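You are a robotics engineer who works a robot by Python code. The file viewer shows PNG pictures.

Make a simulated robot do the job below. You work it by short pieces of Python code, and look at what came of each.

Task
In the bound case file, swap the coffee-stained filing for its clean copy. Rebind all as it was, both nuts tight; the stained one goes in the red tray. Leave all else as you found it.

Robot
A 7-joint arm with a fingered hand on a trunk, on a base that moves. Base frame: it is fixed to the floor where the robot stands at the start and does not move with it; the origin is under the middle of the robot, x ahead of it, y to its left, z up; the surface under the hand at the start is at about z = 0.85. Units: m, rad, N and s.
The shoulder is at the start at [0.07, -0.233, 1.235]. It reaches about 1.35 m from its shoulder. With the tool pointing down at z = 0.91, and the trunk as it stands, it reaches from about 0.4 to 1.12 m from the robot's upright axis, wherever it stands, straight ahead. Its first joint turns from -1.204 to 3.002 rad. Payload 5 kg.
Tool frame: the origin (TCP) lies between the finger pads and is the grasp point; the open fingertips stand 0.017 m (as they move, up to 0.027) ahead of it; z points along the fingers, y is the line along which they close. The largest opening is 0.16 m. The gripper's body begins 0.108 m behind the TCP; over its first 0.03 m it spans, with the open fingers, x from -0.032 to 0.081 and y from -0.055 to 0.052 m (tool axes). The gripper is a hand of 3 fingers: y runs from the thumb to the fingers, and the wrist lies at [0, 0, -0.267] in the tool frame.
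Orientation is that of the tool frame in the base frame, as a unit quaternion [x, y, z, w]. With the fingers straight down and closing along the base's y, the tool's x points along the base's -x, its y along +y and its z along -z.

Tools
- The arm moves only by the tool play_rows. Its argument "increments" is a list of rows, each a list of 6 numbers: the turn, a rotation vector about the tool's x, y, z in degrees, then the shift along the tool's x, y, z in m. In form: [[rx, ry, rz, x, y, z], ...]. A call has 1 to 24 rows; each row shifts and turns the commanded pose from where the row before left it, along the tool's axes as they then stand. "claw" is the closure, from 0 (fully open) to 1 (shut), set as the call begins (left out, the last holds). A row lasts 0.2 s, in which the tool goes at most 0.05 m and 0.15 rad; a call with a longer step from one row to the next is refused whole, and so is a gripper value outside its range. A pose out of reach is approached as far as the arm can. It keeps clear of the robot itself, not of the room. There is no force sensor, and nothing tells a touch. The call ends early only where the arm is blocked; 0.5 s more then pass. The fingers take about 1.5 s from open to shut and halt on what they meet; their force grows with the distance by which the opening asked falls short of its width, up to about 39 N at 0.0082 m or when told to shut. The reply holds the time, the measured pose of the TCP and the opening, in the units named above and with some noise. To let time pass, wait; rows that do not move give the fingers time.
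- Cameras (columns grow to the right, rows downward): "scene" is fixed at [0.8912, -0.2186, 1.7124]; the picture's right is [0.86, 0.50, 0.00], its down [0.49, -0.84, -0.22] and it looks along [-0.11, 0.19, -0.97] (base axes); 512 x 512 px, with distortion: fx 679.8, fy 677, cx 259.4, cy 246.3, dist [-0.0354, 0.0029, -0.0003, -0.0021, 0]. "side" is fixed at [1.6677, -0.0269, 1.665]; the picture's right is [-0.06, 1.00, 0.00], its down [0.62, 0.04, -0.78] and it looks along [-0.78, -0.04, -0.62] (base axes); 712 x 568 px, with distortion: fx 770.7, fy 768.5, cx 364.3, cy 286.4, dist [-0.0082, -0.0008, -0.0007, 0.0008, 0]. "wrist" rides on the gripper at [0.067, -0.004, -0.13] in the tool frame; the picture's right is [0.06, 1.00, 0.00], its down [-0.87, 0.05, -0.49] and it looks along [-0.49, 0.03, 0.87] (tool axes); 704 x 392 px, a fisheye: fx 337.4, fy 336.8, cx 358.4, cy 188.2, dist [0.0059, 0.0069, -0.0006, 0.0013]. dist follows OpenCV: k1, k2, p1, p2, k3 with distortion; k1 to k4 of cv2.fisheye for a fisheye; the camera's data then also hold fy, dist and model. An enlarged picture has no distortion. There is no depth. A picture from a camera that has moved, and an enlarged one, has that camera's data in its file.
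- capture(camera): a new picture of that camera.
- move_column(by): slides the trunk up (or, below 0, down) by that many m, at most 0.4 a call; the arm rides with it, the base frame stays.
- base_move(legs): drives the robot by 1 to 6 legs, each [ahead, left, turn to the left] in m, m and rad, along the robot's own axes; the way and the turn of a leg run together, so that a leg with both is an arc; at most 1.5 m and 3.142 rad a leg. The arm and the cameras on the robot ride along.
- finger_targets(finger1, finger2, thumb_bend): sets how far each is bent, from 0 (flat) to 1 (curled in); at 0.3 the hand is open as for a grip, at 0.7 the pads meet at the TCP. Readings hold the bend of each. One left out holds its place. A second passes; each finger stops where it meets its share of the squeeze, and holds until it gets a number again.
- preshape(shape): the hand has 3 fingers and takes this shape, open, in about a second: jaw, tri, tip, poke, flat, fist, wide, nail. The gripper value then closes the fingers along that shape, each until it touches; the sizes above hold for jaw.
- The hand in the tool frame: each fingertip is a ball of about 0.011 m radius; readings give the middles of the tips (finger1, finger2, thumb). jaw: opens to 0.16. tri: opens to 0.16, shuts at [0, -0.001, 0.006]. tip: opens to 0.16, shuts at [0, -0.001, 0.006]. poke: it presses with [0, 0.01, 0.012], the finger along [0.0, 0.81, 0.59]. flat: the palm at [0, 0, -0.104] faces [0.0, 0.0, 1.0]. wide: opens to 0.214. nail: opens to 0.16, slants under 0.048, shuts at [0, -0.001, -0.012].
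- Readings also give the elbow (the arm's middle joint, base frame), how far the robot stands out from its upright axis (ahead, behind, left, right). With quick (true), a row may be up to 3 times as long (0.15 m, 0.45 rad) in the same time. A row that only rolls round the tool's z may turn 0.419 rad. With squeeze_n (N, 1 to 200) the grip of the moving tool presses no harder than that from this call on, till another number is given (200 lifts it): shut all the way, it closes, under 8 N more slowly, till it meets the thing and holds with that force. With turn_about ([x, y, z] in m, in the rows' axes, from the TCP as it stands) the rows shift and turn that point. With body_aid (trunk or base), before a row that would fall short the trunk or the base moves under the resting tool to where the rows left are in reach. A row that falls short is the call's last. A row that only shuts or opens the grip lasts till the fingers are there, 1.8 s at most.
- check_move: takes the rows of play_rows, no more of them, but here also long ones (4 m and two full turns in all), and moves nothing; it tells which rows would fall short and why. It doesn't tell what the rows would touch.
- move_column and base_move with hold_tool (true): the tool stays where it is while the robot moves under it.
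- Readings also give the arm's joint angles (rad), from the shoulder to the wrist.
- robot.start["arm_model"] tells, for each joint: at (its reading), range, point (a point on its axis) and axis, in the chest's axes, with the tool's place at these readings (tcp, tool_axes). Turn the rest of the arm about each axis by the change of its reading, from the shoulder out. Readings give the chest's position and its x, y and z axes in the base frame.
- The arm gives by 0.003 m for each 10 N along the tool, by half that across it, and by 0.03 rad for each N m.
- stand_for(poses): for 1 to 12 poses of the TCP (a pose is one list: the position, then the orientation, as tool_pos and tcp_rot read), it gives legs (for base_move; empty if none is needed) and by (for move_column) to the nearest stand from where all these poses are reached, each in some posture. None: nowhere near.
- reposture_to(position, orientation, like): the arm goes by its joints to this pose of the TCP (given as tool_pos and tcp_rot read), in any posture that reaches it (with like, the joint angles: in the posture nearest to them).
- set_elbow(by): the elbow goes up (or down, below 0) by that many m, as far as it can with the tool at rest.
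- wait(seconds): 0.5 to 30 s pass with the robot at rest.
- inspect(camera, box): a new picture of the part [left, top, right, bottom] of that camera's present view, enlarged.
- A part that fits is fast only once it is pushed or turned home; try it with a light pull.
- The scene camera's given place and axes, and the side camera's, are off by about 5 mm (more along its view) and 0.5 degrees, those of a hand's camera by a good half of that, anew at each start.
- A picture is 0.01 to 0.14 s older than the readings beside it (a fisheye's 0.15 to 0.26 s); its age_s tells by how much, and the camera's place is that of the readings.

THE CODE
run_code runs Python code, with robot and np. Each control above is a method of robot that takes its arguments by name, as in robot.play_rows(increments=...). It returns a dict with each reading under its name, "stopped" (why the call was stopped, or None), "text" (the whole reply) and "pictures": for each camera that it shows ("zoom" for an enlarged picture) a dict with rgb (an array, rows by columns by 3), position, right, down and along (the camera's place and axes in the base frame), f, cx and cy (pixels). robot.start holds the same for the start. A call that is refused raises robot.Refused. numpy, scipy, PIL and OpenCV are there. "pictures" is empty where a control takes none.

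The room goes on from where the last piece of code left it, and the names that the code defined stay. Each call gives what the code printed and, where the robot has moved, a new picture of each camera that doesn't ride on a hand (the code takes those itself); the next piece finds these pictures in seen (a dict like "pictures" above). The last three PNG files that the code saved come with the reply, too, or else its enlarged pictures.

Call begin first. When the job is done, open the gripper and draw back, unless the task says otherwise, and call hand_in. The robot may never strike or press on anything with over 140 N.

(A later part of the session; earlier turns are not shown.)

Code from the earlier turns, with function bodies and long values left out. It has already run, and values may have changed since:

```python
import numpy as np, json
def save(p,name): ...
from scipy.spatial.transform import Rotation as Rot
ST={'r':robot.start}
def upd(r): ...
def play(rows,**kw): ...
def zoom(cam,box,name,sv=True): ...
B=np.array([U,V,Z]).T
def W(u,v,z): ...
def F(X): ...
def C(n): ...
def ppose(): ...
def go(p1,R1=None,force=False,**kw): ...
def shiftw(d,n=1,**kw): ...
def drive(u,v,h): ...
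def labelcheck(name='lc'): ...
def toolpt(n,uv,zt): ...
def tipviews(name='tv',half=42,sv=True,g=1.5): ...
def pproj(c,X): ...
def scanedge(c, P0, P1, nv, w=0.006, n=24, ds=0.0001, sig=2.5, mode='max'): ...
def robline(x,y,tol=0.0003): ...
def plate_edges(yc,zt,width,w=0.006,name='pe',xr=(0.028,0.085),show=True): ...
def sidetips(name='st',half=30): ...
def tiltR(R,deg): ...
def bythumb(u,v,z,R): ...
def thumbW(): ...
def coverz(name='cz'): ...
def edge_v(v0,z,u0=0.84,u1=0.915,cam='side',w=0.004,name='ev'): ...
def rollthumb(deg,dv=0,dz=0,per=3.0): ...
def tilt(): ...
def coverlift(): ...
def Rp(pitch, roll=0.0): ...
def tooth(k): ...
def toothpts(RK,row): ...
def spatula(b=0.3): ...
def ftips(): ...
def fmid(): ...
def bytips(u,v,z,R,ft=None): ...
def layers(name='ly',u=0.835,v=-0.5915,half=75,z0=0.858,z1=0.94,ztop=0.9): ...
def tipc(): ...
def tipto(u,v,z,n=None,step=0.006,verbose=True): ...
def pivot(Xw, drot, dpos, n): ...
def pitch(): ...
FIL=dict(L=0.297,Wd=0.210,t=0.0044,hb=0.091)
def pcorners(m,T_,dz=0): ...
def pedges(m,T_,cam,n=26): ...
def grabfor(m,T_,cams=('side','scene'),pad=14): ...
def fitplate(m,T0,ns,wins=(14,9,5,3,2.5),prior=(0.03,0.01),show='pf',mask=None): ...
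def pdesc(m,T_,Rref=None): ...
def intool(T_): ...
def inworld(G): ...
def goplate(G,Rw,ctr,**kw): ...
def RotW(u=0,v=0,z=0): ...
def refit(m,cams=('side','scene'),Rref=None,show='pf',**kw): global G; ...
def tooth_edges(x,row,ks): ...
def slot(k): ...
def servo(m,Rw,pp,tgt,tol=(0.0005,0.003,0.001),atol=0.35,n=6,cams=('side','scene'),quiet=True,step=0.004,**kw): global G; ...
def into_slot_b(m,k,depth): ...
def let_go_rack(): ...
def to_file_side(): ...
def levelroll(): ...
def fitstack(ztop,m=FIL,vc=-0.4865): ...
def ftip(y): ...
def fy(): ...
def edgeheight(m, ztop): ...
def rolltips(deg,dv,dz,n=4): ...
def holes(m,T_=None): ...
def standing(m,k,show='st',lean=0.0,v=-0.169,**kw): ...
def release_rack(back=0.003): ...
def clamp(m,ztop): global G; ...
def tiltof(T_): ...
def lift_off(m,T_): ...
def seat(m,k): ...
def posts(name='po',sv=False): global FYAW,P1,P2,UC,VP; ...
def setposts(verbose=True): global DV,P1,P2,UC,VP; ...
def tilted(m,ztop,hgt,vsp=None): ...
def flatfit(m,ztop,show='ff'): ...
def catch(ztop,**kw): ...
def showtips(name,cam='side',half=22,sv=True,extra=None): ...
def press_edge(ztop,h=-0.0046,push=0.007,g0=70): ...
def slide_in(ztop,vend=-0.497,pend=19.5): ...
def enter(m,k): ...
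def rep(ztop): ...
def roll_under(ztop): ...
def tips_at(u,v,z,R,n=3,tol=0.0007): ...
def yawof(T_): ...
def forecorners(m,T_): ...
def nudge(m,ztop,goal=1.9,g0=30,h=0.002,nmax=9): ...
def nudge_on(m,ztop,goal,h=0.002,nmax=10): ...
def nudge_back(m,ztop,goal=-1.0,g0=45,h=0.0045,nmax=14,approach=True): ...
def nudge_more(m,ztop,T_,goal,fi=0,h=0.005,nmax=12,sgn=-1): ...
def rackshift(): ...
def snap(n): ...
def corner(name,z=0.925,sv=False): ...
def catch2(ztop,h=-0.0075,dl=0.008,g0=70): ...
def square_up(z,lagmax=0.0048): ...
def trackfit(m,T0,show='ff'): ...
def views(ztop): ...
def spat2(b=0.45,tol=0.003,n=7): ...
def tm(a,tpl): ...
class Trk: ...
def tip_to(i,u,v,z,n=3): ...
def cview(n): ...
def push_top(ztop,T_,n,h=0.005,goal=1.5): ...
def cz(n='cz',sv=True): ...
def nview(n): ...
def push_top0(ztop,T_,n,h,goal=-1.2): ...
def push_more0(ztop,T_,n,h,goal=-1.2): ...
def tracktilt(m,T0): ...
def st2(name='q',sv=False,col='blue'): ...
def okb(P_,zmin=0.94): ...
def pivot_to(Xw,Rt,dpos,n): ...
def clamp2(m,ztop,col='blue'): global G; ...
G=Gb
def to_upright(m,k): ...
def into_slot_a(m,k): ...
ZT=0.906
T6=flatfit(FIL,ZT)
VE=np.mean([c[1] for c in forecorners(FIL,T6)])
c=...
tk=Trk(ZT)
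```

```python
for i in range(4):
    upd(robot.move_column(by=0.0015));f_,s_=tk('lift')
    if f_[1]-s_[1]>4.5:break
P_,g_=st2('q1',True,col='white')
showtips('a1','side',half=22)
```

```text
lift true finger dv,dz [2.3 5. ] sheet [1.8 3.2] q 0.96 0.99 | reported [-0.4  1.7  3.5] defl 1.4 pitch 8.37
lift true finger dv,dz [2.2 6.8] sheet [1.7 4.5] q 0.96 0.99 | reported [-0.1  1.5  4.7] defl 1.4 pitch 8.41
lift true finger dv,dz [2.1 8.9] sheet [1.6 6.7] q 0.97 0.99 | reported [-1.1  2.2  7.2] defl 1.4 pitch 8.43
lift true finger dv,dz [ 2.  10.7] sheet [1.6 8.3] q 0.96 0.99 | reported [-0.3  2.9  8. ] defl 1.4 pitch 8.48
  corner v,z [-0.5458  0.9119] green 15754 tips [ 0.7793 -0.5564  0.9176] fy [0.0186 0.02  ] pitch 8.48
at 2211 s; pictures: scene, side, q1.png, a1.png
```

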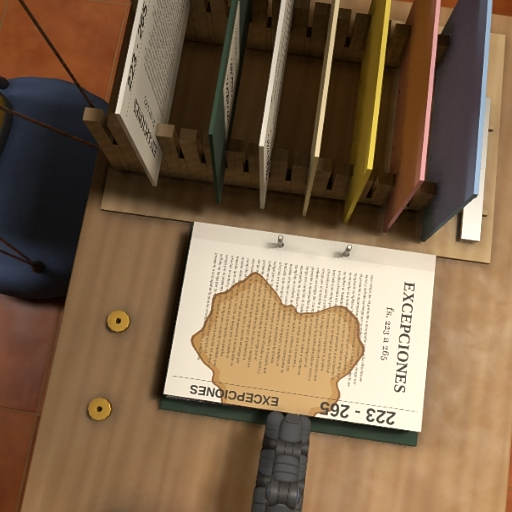

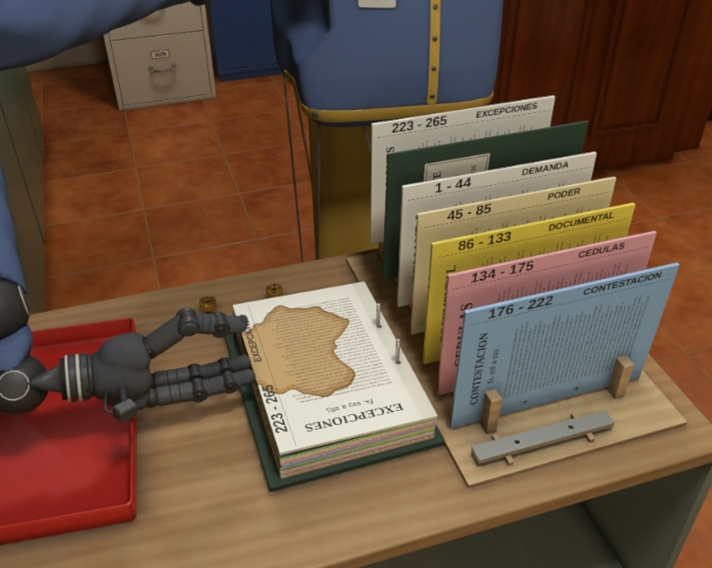

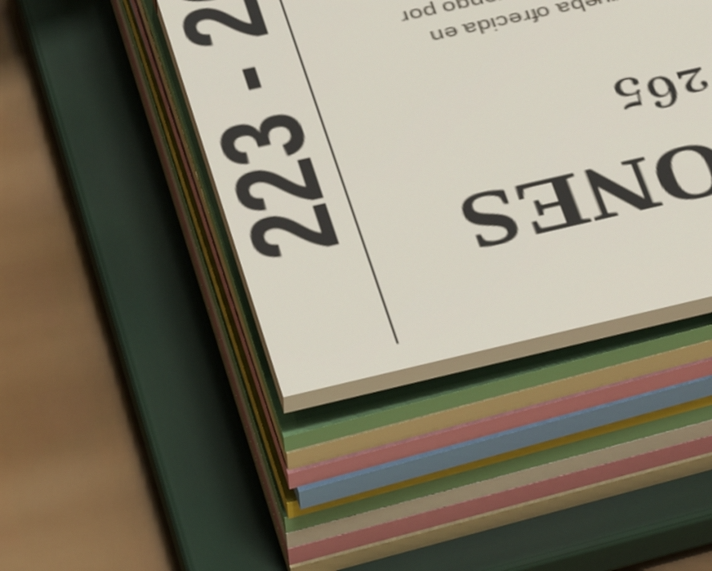

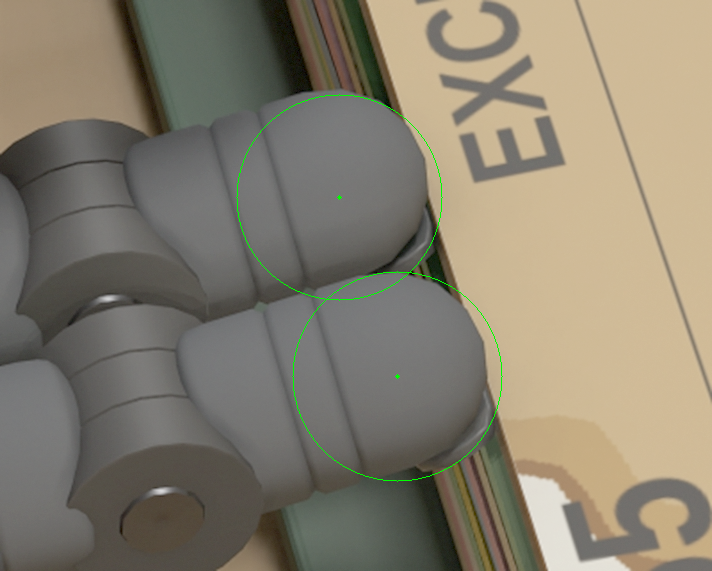

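```python
for i,(dz,dv) in enumerate([(0.005,0),(0.005,0.0006),(0.005,0.0006),(0.005,0.0007),(0.004,0.0007),(0.004,0.0007)]):
    if dv: shiftw([0,dv,0],1)
    upd(robot.move_column(by=dz));P_,g_=st2('q1',False,col='white')
    if tipc()[2]-P_[2]>0.012:print('lost');break
save(C('q1'),'q1.png');showtips('a1','side',half=22);showtips('a2','wrist')
```

```text
corner v,z [-0.5454  0.9163] green 19024 tips [ 0.7797 -0.5564  0.9224] fy [0.0186 0.02  ] pitch 8.42
  corner v,z [-0.5453  0.9216] green 22988 tips [ 0.778  -0.5553  0.9268] fy [0.0186 0.02  ] pitch 8.3
  corner v,z [-0.5448  0.9278] green 28405 tips [ 0.7785 -0.5557  0.9344] fy [0.0186 0.02  ] pitch 8.3
  corner v,z [-0.5442  0.9317] green 33218 tips [ 0.7786 -0.5562  0.9397] fy [0.0178 0.02  ] pitch 8.48
  corner v,z [-0.5436  0.9359] green 38357 tips [ 0.7792 -0.5543  0.9426] fy [0.0178 0.02  ] pitch 8.32
  corner v,z [-0.5431  0.9404] green 44618 tips [ 0.7786 -0.5542  0.9466] fy [0.0178 0.02  ] pitch 8.5
at 2220 s; pictures: scene, side, q1.png, a1.png, a2.png
```

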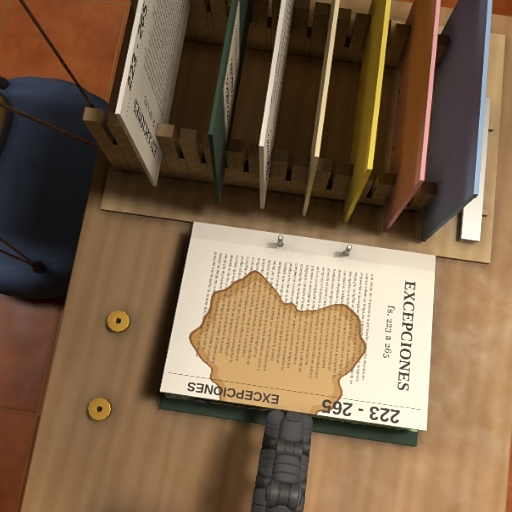

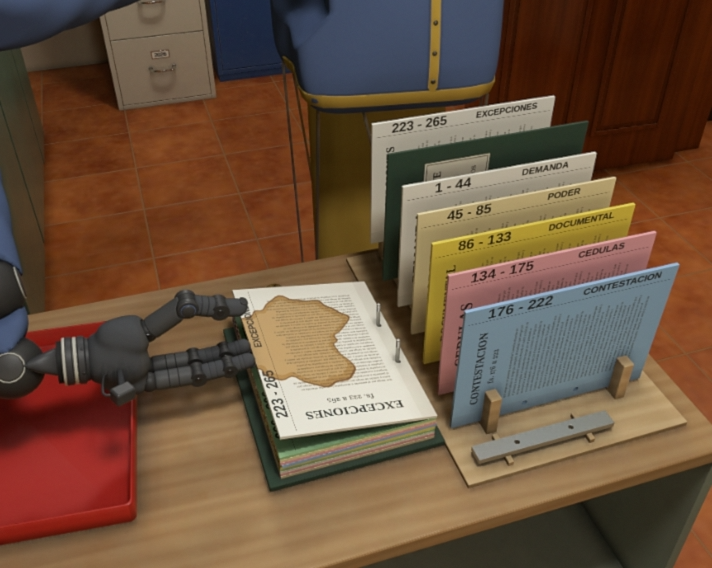

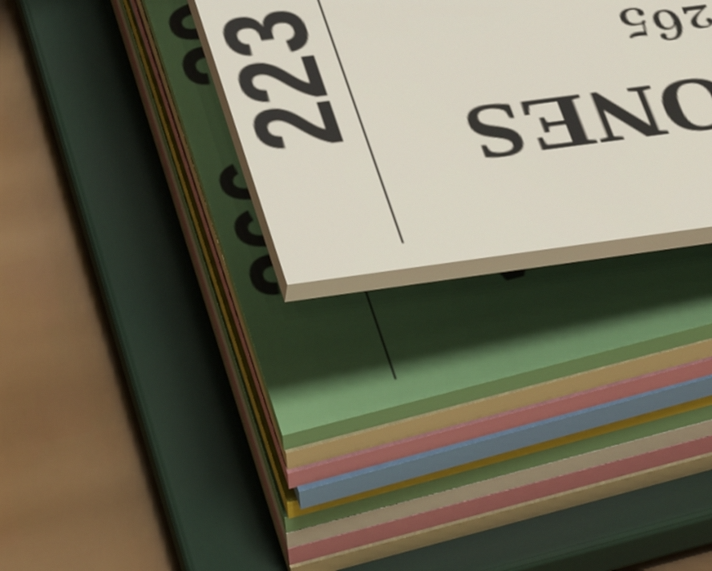

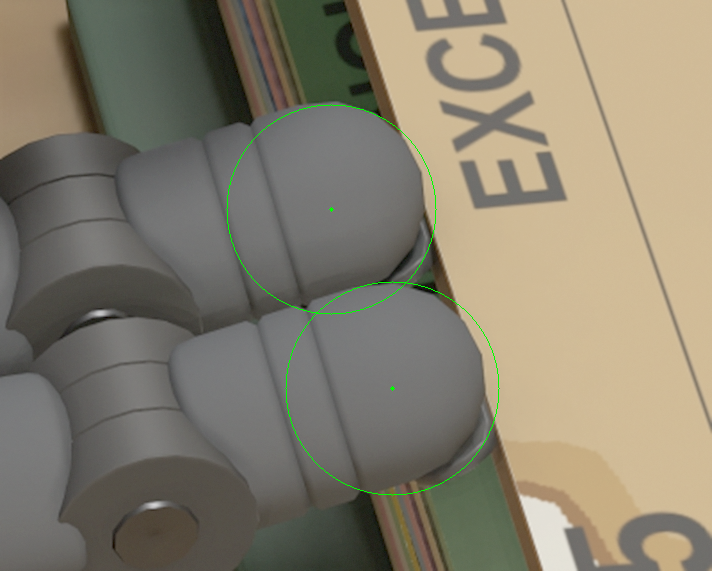

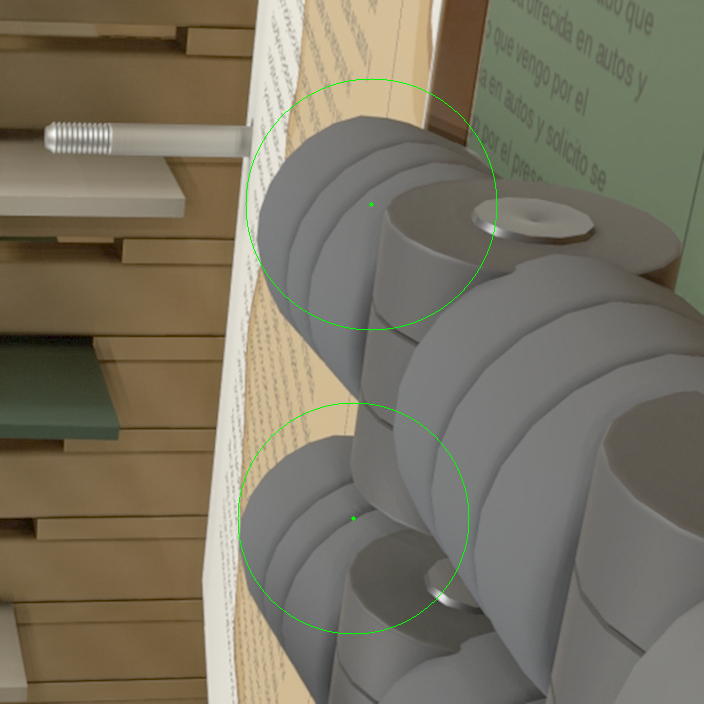

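```python
def nailc():
    p,R=ppose();t=np.array(ST['r']['fingertips'][0]);return F(p+R@(t+np.array([0.0055,0.0042,0.0126])))
print(nailc()-ftips()[0])
def okw(P_,zmin=0.92):
    if P_[2]<zmin: raise RuntimeError('dropped')
pivot(nailc(),(0,0,3),(0,0.0005,0),2);P_,g_=st2('q1',col='white');okw(P_)
for i in range(6):
    pivot(nailc(),(0,-6,0),(0,0.0002,0.0005),3);P_,g_=st2('q1',col='white');print(np.round(ftips()[:2],4).tolist());okw(P_)
showtips('a1','scene',half=30);showtips('a2','wrist');showtips('a3','side',half=30)
```

```text
[ 0.0055  0.0118 -0.006 ]
  corner v,z [-0.5427  0.9403] green 44599 tips [ 0.7802 -0.5553  0.9466] fy [0.0183 0.0185] pitch 8.65
  corner v,z [-0.5427  0.9408] green 45659 tips [ 0.7805 -0.5546  0.9454] fy [0.0183 0.0185] pitch 8.84
[[0.7952, -0.5545, 0.9472], [0.7659, -0.5547, 0.9436]]
  corner v,z [-0.5425  0.942 ] green 46890 tips [ 0.7791 -0.5553  0.9447] fy [0.0183 0.0185] pitch 8.81
[[0.7935, -0.5552, 0.948], [0.7647, -0.5554, 0.9414]]
  corner v,z [-0.5425  0.9407] green 45600 tips [ 0.7804 -0.5545  0.9439] fy [0.0183 0.0185] pitch 8.57
[[0.7944, -0.5545, 0.9487], [0.7664, -0.5545, 0.9391]]
  corner v,z [-0.5425  0.9407] green 45192 tips [ 0.7786 -0.5541  0.9418] fy [0.0168 0.0185] pitch 8.82
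[[0.7916, -0.5541, 0.9488], [0.7655, -0.5542, 0.9349]]
  corner v,z [-0.5426  0.94  ] green 44397 tips [ 0.7797 -0.5546  0.9401] fy [0.0168 0.0185] pitch 8.35
[[0.792, -0.5546, 0.9483], [0.7675, -0.5546, 0.9319]]
  corner v,z [-0.5424  0.9399] green 44390 tips [ 0.7789 -0.5541  0.9387] fy [0.0158 0.0185] pitch 8.17
[[0.7902, -0.5536, 0.9488], [0.7676, -0.5547, 0.9287]]
at 2231 s; pictures: scene, side, a1.png, a2.png, a3.png
```

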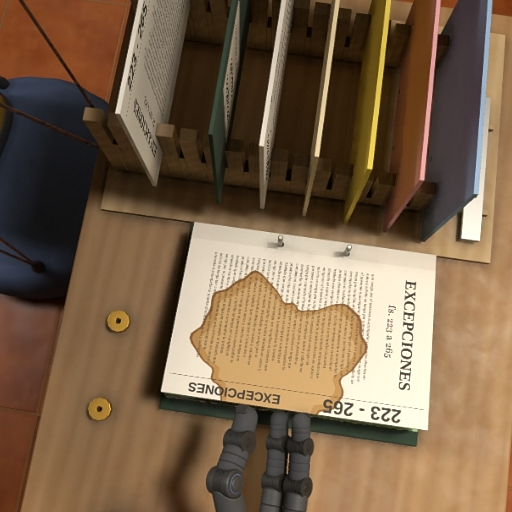

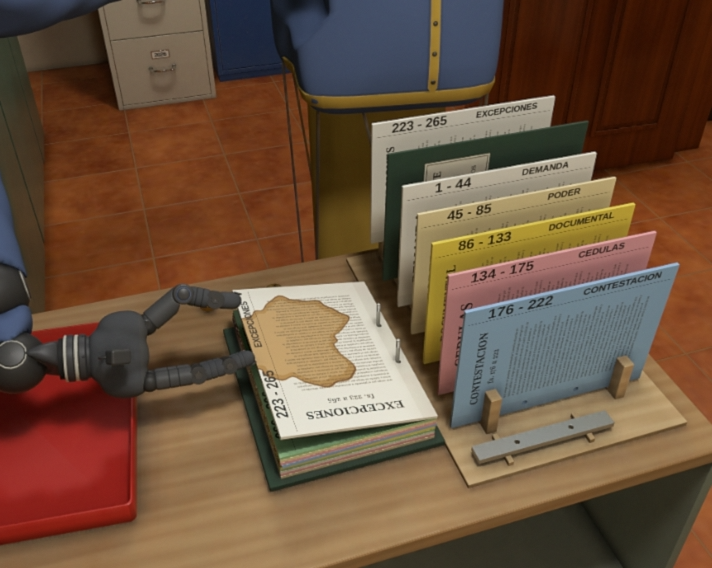

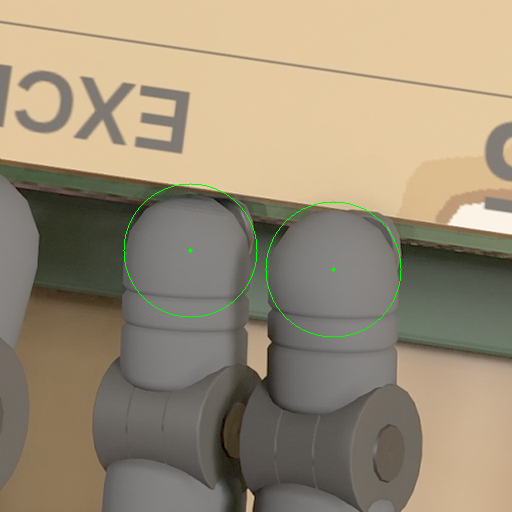

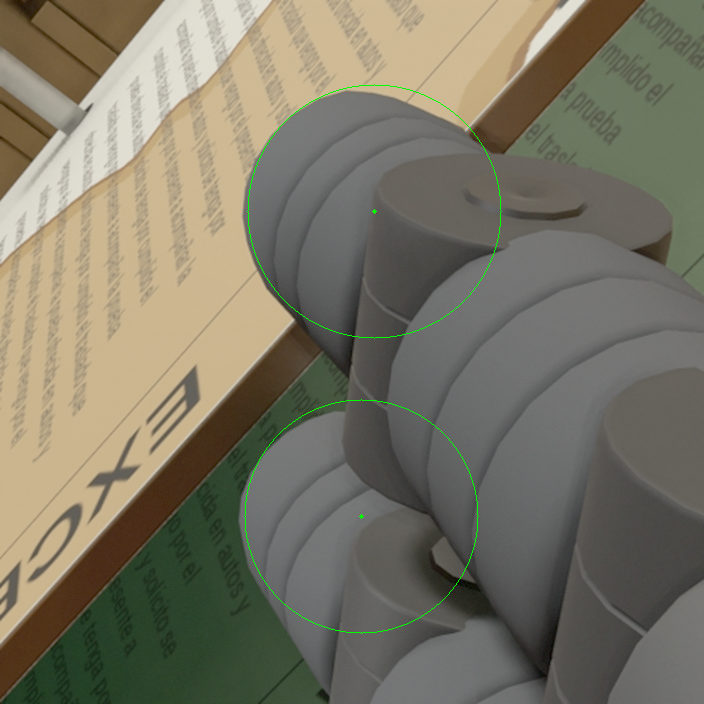

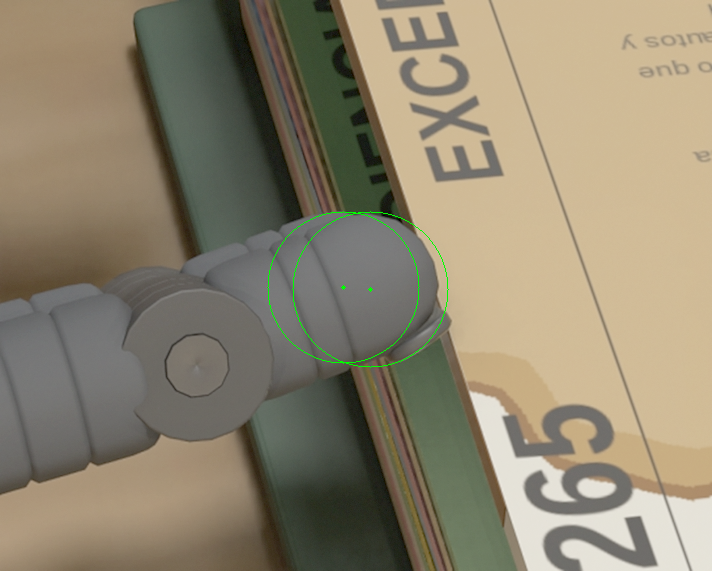

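```python
def nailc(sx=-1):
    p,R=ppose();t=np.array(ST['r']['fingertips'][0]);return F(p+R@(t+np.array([sx*0.0055,0.0042,0.0126])))
print(nailc(),nailc()-ftips()[0])
for i in range(2):
    pivot(nailc(),(0,-4.5,0),(0,0.0,0.0),3);P_,g_=st2('q1',col='white');print(np.round(ftips()[:2],4).tolist());okw(P_)
for i in range(7):
    pivot(nailc(),(0,0,-6),(0,0.0001,0.0003),4);P_,g_=st2('q1',col='white');print(np.round(ftips()[:2],4).tolist(),ST['r'].get('stopped'));okw(P_)
showtips('a1','scene',half=30);showtips('a2','wrist');showtips('a3','side',half=30)
```

```text
[ 0.7889 -0.542   0.9404] [-0.0013  0.0116 -0.0084]
  corner v,z [-0.5426  0.9395] green 43609 tips [ 0.7804 -0.5537  0.9382] fy [0.0158 0.0185] pitch 7.95
[[0.7909, -0.5532, 0.949], [0.7699, -0.5542, 0.9273]]
  corner v,z [-0.5426  0.9392] green 43417 tips [ 0.7803 -0.5553  0.9364] fy [0.0177 0.0185] pitch 7.59
[[0.7903, -0.5551, 0.9471], [0.7703, -0.5555, 0.9256]]
  corner v,z [-0.5423  0.9386] green 42787 tips [ 0.7785 -0.5535  0.9373] fy [0.0173 0.0185] pitch 7.48
[[0.7885, -0.5543, 0.9482], [0.7686, -0.5527, 0.9263]] None
  corner v,z [-0.5419  0.9379] green 41748 tips [ 0.7785 -0.5532  0.9369] fy [0.0196 0.0185] pitch 7.35
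[[0.7893, -0.5548, 0.9471], [0.7676, -0.5517, 0.9268]] None
  corner v,z [-0.5417  0.9378] green 42219 tips [ 0.7783 -0.5508  0.9383] fy [0.0202 0.0185] pitch 7.44
[[0.7888, -0.5538, 0.9482], [0.7677, -0.5478, 0.9284]] None
  corner v,z [-0.5419  0.9371] green 40713 tips [ 0.7767 -0.5491  0.9363] fy [0.0202 0.0195] pitch 7.61
[[0.7868, -0.5533, 0.9469], [0.7666, -0.5449, 0.9258]] None
  corner v,z [-0.5421  0.9369] green 40217 tips [ 0.7778 -0.5491  0.9359] fy [0.0213 0.0207] pitch 7.59
[[0.7874, -0.554, 0.9464], [0.7682, -0.5441, 0.9254]] None
  corner v,z [-0.5424  0.9383] green 41967 tips [ 0.7754 -0.546   0.9373] fy [0.0213 0.0207] pitch 7.41
[[0.7843, -0.5521, 0.9479], [0.7664, -0.54, 0.9267]] None
  corner v,z [-0.5424  0.9383] green 41764 tips [ 0.7766 -0.5451  0.9377] fy [0.0222 0.0214] pitch 7.48
[[0.7851, -0.5515, 0.9478], [0.768, -0.5386, 0.9275]] None
at 2245 s; pictures: scene, side, a1.png, a2.png, a3.png
```

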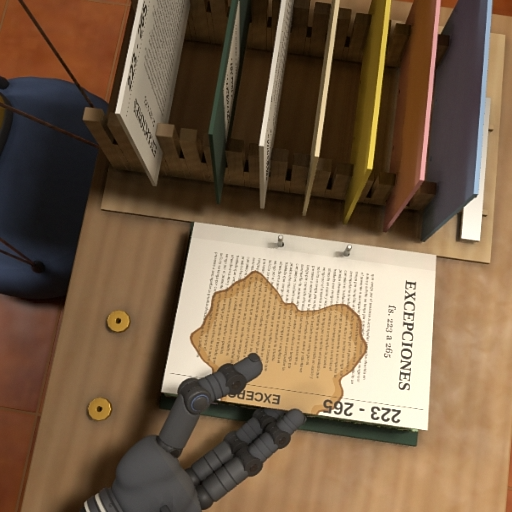

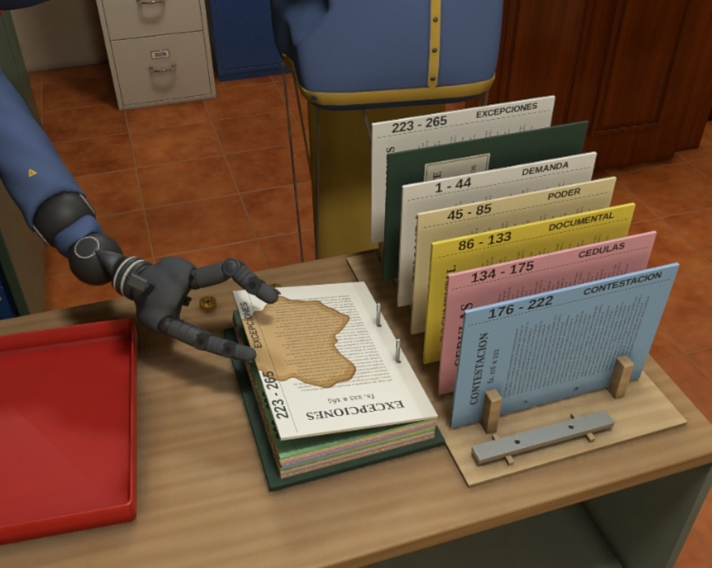

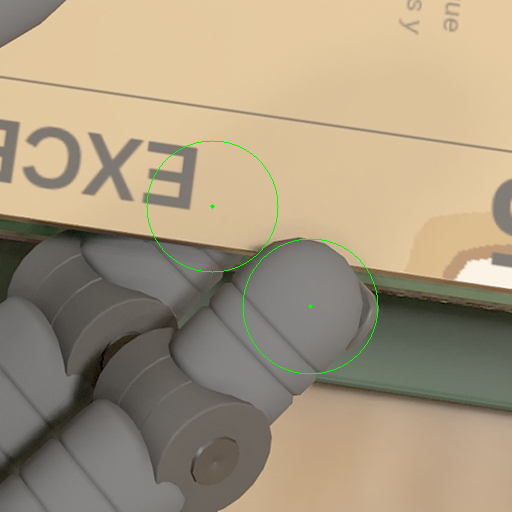

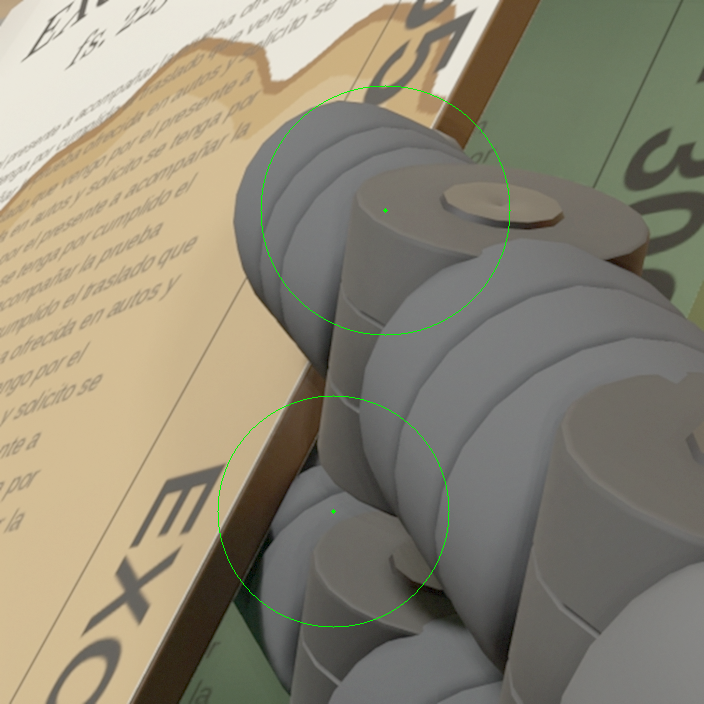

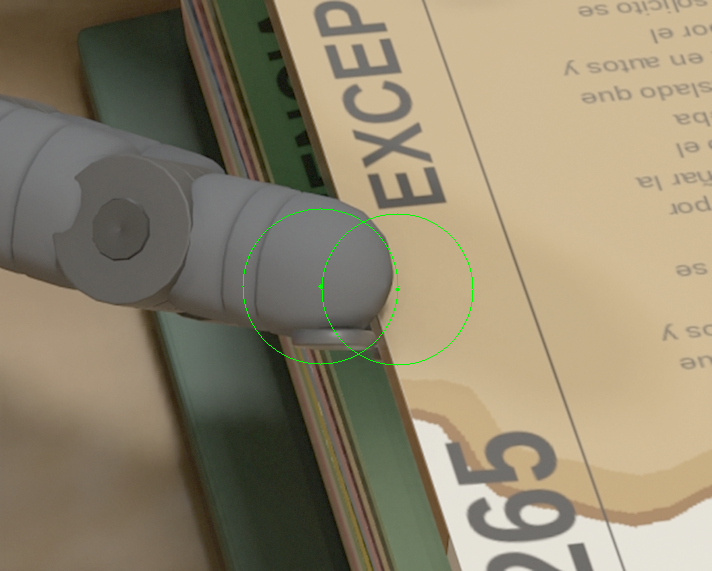

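```python
pivot(ftips()[1],(0,0,-3),(0,0.0,0.001),3);P_,g_=st2('q1',col='white');print(np.round(ftips()[:2],4).tolist());okw(P_)
def head():
    zt=B.T@ppose()[1][:,2];return zt/np.linalg.norm(zt)
zt=head();print(zt,np.round(B.T@ppose()[1][:,0],3))
for i in range(4):
    pivot(ftips()[1],tuple(11.5*zt),(0,0.0008,0.001),4);P_,g_=st2('q1',col='white');print(np.round(ftips()[:2],4).tolist());okw(P_)
print(np.round(B.T@ppose()[1],3))
showtips('a1','scene',half=30);showtips('a2','wrist')
```

```text
corner v,z [-0.5424  0.9404] green 44797 tips [ 0.7754 -0.5431  0.9392] fy [0.0211 0.0214] pitch 7.58
[[0.7837, -0.5496, 0.9498], [0.7672, -0.5366, 0.9285]]
[ 0.7508  0.6473 -0.1319] [ 0.527 -0.466  0.711]
  corner v,z [-0.5426  0.9392] green 42483 tips [ 0.7748 -0.544   0.9367] fy [0.019  0.0232] pitch 7.62
[[0.7828, -0.5517, 0.9467], [0.7667, -0.5363, 0.9266]]
  corner v,z [-0.542   0.9387] green 42462 tips [ 0.7764 -0.5457  0.9374] fy [0.0165 0.0234] pitch 7.77
[[0.7852, -0.5546, 0.9464], [0.7676, -0.5368, 0.9284]]
  corner v,z [-0.5403  0.9404] green 47014 tips [ 0.7782 -0.5439  0.9351] fy [0.0165 0.0232] pitch 7.42
[[0.7879, -0.5545, 0.9414], [0.7685, -0.5334, 0.9289]]
  corner v,z [-0.5397  0.9441] green 54430 tips [ 0.7795 -0.5434  0.9338] fy [0.0177 0.0206] pitch 7.46
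[[0.7893, -0.5544, 0.9351], [0.7697, -0.5325, 0.9325]]
[[ 0.657 -0.103  0.747]
 [-0.754 -0.079  0.652]
 [-0.008 -0.991 -0.13 ]]
at 2253 s; pictures: scene, side, a1.png, a2.png
```

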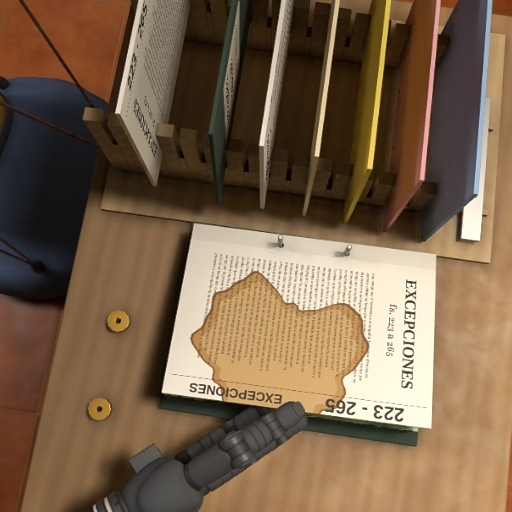

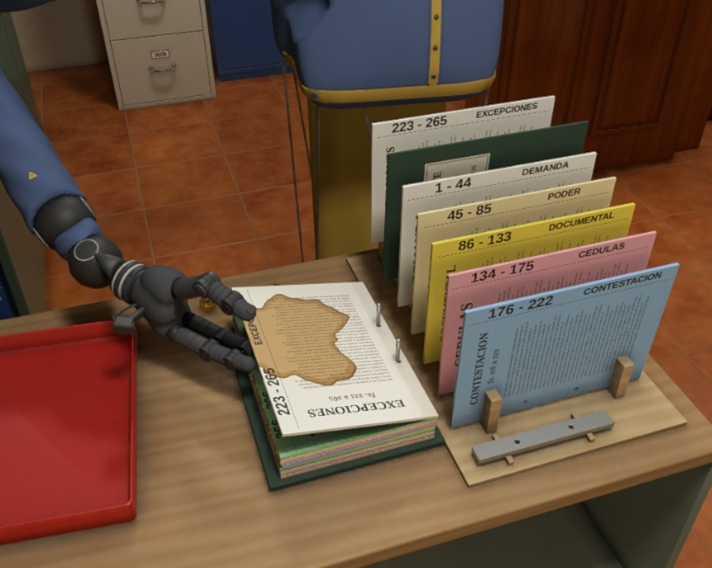

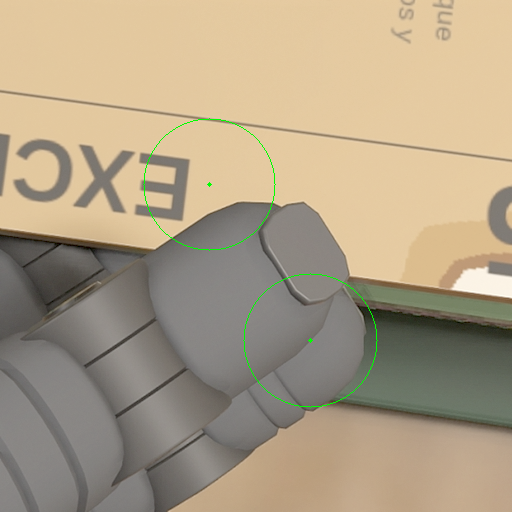

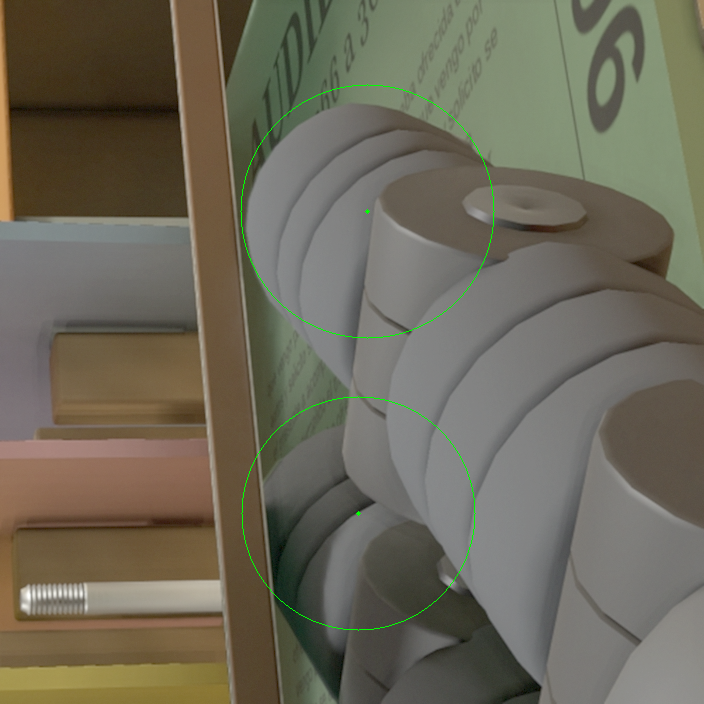

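```python
pivot(ftips()[1],tuple(7*head()),(0,0.001,0.0),3)
for i in range(4):
    pivot(ftips()[1],(0,0,12),(0,0.0015,0.0),6);P_,g_=st2('q1',col='white');print(np.round(ftips()[:2],4).tolist());okw(P_)
zn=ZT-0.00445
c=tipc();pivot_to(c,Rp(12),(UC-c[0],0.012,-0.003),6);P_,g_=st2('q1',col='white');okw(P_)
c=tipc();pivot_to(c,Rp(16),(UC-c[0],0.02,zn+0.021-c[2]),7);P_,g_=st2('q1',col='white');okw(P_)
c=tipc();pivot_to(c,Rp(19.5),(UC-c[0],-0.497+DV-c[1],zn+0.0165-c[2]),9);P_,g_=st2('q1',col='white');okw(P_)
T_=clamp2(FIL,ZT,'white')
```

```text
corner v,z [-0.54    0.9478] green 62511 tips [ 0.7801 -0.5382  0.9334] fy [0.0177 0.0206] pitch 7.39
[[0.7919, -0.5471, 0.9329], [0.7683, -0.5293, 0.9338]]
  corner v,z [-0.5408  0.9481] green 61287 tips [ 0.7813 -0.5337  0.9314] fy [0.0177 0.0202] pitch 7.48
[[0.7946, -0.5402, 0.9308], [0.7679, -0.5272, 0.932]]
  corner v,z [-0.5409  0.9496] green 65204 tips [ 0.7826 -0.5291  0.9328] fy [0.0177 0.0202] pitch 7.25
[[0.797, -0.5328, 0.9321], [0.7683, -0.5255, 0.9334]]
  corner v,z [-0.5407  0.9498] green 66428 tips [ 0.7838 -0.5262  0.9328] fy [0.0177 0.0202] pitch 7.15
[[0.7987, -0.5267, 0.9322], [0.769, -0.5256, 0.9334]]
  corner v,z [-0.5419  0.9498] green 61982 tips [ 0.7776 -0.5142  0.9286] fy [0.0191 0.0191] pitch 12.49
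  corner v,z [-0.5418  0.9469] green 56508 tips [ 0.7774 -0.4928  0.9231] fy [0.0191 0.0191] pitch 15.71
  corner v,z [-0.541   0.9507] green 68102 tips [ 0.7798 -0.4534  0.9193] fy [0.0191 0.0191] pitch 19.52
fingers gap 0.0286 bend [0.58, 0.58, 0.75] tips [[0.0153, 0.0243, 0.0187], [-0.0146, 0.0251, 0.0192], [-0.0011, 0.0035, -0.0159]]
  corner v,z [-0.5417  0.9474] green 57121 tips [ 0.7806 -0.4543  0.9168] fy [0.0243 0.0251] pitch 17.78
inl 245/275 rms 0.27 ctr [ 0.779  -0.4406  0.9272] rot(u,v,z) [-11.84  -0.12   0.43] holes [ 0.7783 -0.3516  0.9085]
17.78 [ 0.002 -0.103 -0.995] [-0.0012  0.0106  0.0288]
at 2273 s; pictures: scene, side, pf.png
```

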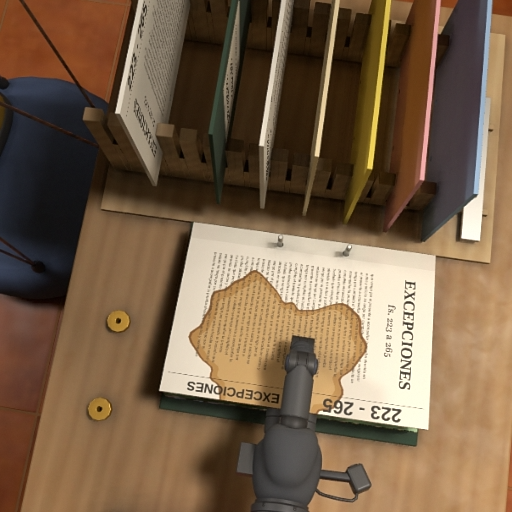

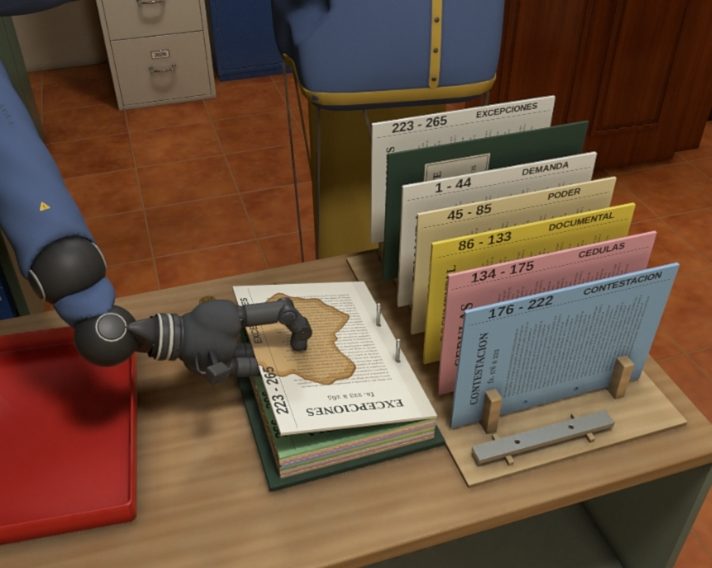

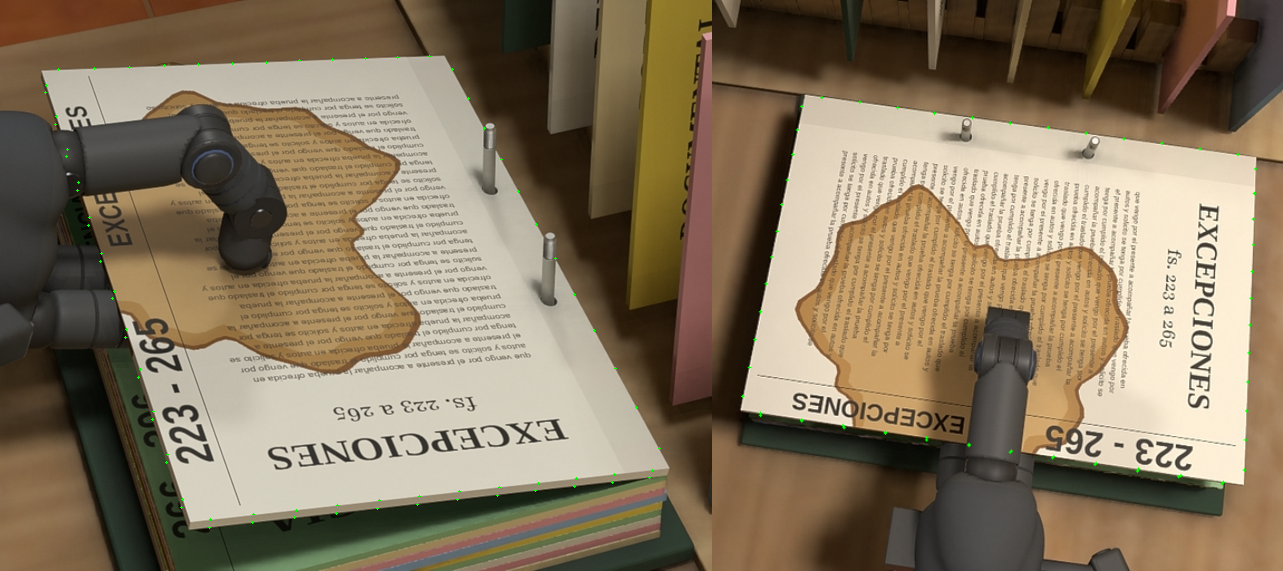

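```python
T_=lift_off(FIL,T_)
print(ST['r'].get('chest'), [k for k in ST['r'].keys()])
```

```text
inl 250/277 rms 0.31 ctr [ 0.7784 -0.4416  0.9259] rot(u,v,z) [-11.13  -0.11   0.37] holes [ 0.7779 -0.3523  0.9083]
     15.77 [0.0273 0.0259] -0.081 [-0.0009  0.0122  0.0292]
inl 253/277 rms 0.30 ctr [ 0.7781 -0.4419  0.9244] rot(u,v,z) [-10.23  -0.11   0.37] holes [ 0.7775 -0.3523  0.9083]
     12.89 [0.0297 0.0303] -0.046 [-0.0009  0.0162  0.0303]
inl 249/273 rms 0.29 ctr [ 0.7779 -0.4422  0.9244] rot(u,v,z) [-9.58 -0.09  0.39] holes [ 0.7773 -0.3525  0.9092]
     10.79 [0.0317 0.0322] -0.021 [-0.0014  0.0198  0.0299]
inl 252/272 rms 0.31 ctr [ 0.7778 -0.4426  0.9277] rot(u,v,z) [-8.21 -0.19  0.37] holes [ 0.7772 -0.3525  0.9147]
     8.9 [0.0327 0.0329] -0.012 [-0.001   0.0203  0.0301]
inl 257/272 rms 0.30 ctr [ 0.7777 -0.4428  0.9341] rot(u,v,z) [-7.35 -0.27  0.34] holes [ 0.7772 -0.3525  0.9224]
     7.99 [0.0327 0.0329] -0.011 [-0.001   0.0197  0.0302]
inl 252/271 rms 0.28 ctr [ 0.7777 -0.4427  0.9428] rot(u,v,z) [-7.44 -0.4   0.35] holes [ 0.7772 -0.3525  0.931 ]
     7.91 [0.0327 0.0329] -0.008 [-0.0016  0.0202  0.0315]
inl 253/271 rms 0.30 ctr [ 0.7775 -0.4425  0.9484] rot(u,v,z) [-7.95 -0.07  0.27] holes [ 0.7771 -0.3524  0.9358]
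     8.19 [0.0341 0.0344] -0.004 [-0.0019  0.0216  0.029 ]
inl 254/271 rms 0.31 ctr [ 0.7772 -0.4427  0.9568] rot(u,v,z) [-7.52 -0.07  0.21] holes [ 0.7769 -0.3525  0.9449]
     7.86 [0.0341 0.0344] -0.006 [-0.0013  0.0216  0.0315]
inl 255/271 rms 0.30 ctr [ 0.7772 -0.4436  0.9664] rot(u,v,z) [-6.74 -0.27  0.28] holes [ 0.7768 -0.3533  0.9558]
     7.54 [0.033  0.0327] -0.014 [-0.0012  0.022   0.0306]
inl 256/271 rms 0.31 ctr [ 0.7778 -0.4432  0.9754] rot(u,v,z) [-6.82 -0.26  0.28] holes [ 0.7773 -0.3528  0.9646]
     7.67 [0.033  0.0327] -0.015 [-0.0012  0.0201  0.0312]
inl 256/271 rms 0.33 ctr [ 0.7776 -0.4436  0.9952] rot(u,v,z) [-6.81 -0.27  0.28] holes [ 0.7772 -0.3533  0.9844]
fingers gap 0.0348 bend [0.54, 0.54, 0.79] tips [[0.0151, 0.033, 0.0199], [-0.0152, 0.0327, 0.02], [0.0005, 0.0103, -0.0212]]
[[ 1.    -0.005 -0.002]
 [-0.002 -0.015 -1.   ]
 [ 0.005  1.    -0.015]] [-0.0008  0.021   0.0305]
None ['stopped', 'text', 't', 'tool_pos', 'tcp_rot', 'finger_gap', 'shape', 'bend', 'fingertips', 'joint angles', 'elbow', 'trunk travel left (down, up)', 'robot x, y, heading', 'stands out', 'chest position', 'chest axes', 'pictures']
at 2293 s; pictures: scene, side, pf.png
```

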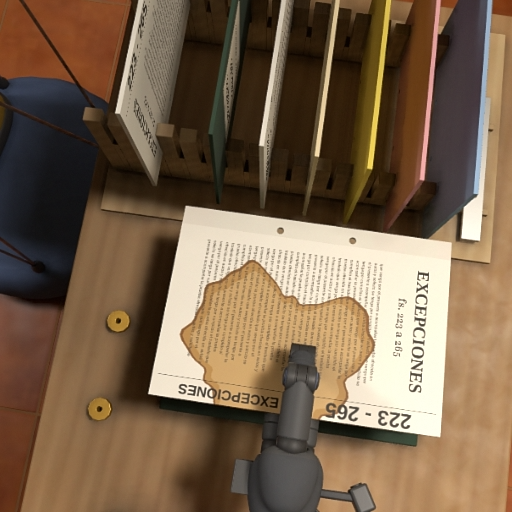

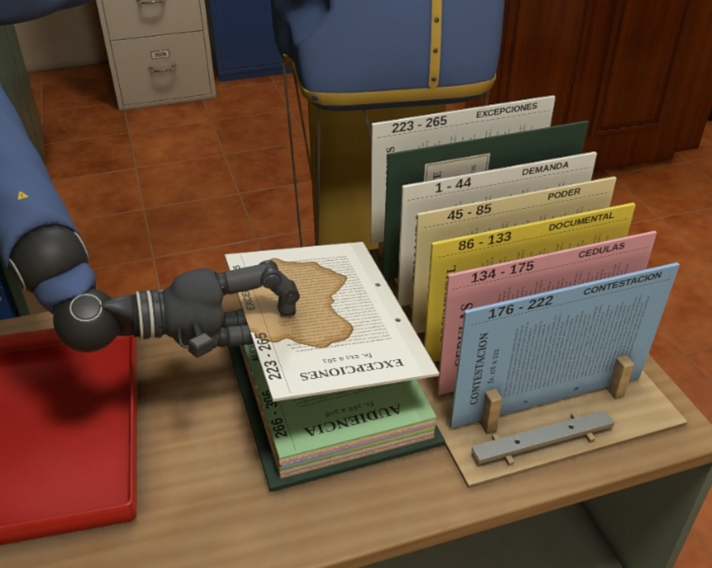

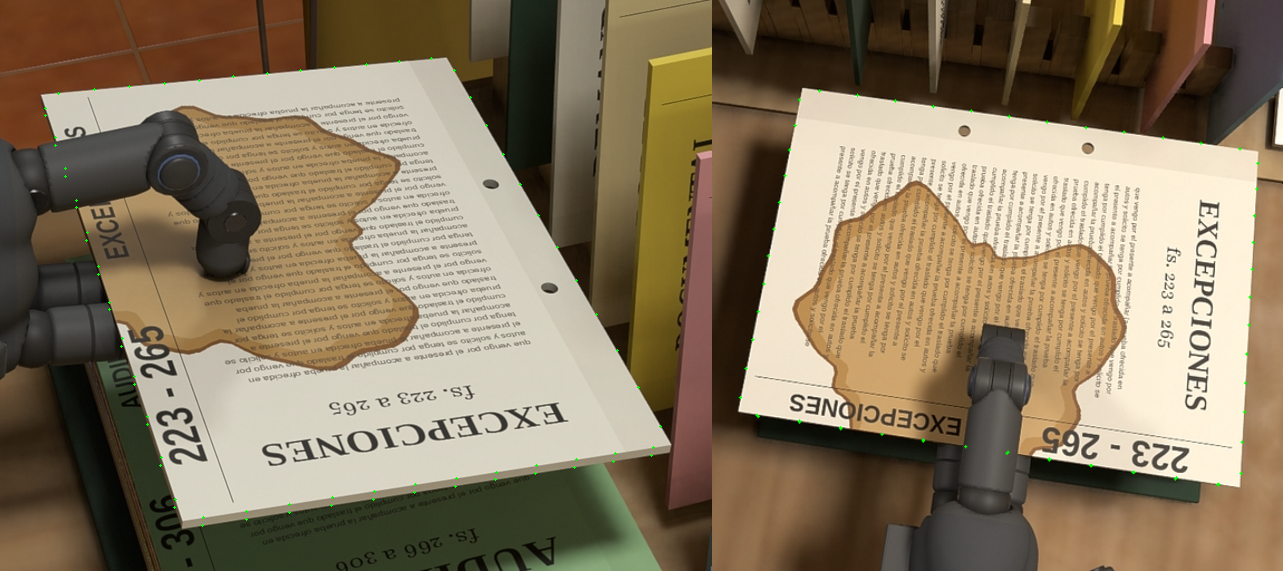

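```python
TRC=np.array([0.7396,-0.842]);TRA=-5.8
def platepose(G,Rw,ctr):
    R=Rw@G[0].T;return W(*ctr)-R@G[1],R
for yaw in [0,180]:
    for tilt in [25,35,60]:
        Rw=RotW(z=yaw+TRA)@RotW(u=-tilt)@B
        p,R=platepose(G,Rw,(TRC[0],TRC[1],0.861+0.105*np.sin(np.radians(tilt))))
        wr=F(p-0.267*R[:,2])
        r=robot.stand_for(poses=[[float(x) for x in list(p)+list(Rot.from_matrix(R).as_quat())]])
        print(yaw,tilt,'wrist',wr,r['text'][:200])
print(ST['r']['joint angles'],F(ST['r']['elbow']),F(ST['r']['chest position']),ST['r']['trunk travel left (down, up)'])
print([ (np.round(j['range'],2)) for j in robot.start['arm_model']['joints']] if 'joints' in robot.start['arm_model'] else robot.start['arm_model'])
zoom('side',[0,250,260,568],'t1',True)
```

```text
0 25 wrist [ 0.7128 -1.0992  1.0541] legs: [[0.075, -0.075, 0.0]]
by: -0.1
0 35 wrist [ 0.7158 -1.0696  1.1126] legs: [[0.075, -0.075, 0.0]]
by: 0.0
0 60 wrist [ 0.7261 -0.9678  1.2221] legs: []
by: 0.0
180 25 wrist [ 0.7664 -0.5848  1.0541] legs: []
by: 0.0
180 35 wrist [ 0.7634 -0.6144  1.1126] legs: []
by: 0.0
180 60 wrist [ 0.7531 -0.7162  1.2221] legs: []
by: 0.0
[1.539, 1.082, -2.042, 1.632, 0.033, 1.157, -2.025] [ 0.3386 -0.8684  1.3076] [ 0.1072 -0.1117  1.3319] [-0.725, 0.215]
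{'at': [2.09527, 0.32201, -1.73887, 1.80275, -1.46119, 0.47979, 1.46503], 'range': [[-1.15192, 2.96706], [-0.40143, 2.56563], [-2.56563, 2.56563], [0.03491, 2.51327], [-1.46608, 1.46608], [-2.00713, 2.00713], [-3.00197, 3.00197]], 'point': [[0.0643, -0.1424, 0.0012], [0.0643, -0.2303, 0.0014], [0.2022, -0.2835, 0.0822], [0.5375, -0.3722, 0.2711], [0.6368, 0.0411, 0.2465], [0.6808, 0.0362, 0.1633], [0.6812, 0.036, 0.1083]], 'axis': [[0.0, -1.0, 0.0023], [0.5048, -0.002, -0.8633], [0.8189, -0.3154, 0.4795], [-0.4519, 0.1608, 0.8774], [0.8783, -0.092, 0.4692], [0.1058, 0.9944, -0.003], [0.0082, -0.0039, -1.0]], 'slides': [False, False, False, False, False, False, False], 'tcp': [0.6829, 0.0352, -0.1034], 'tool_axes': [[-1.0, 0.0002, -0.0082], [0.0002, 1.0, -0.0039], [0.0082, -0.0039, -1.0]]}
at 2293 s; pictures: scene, side, t1.png
```

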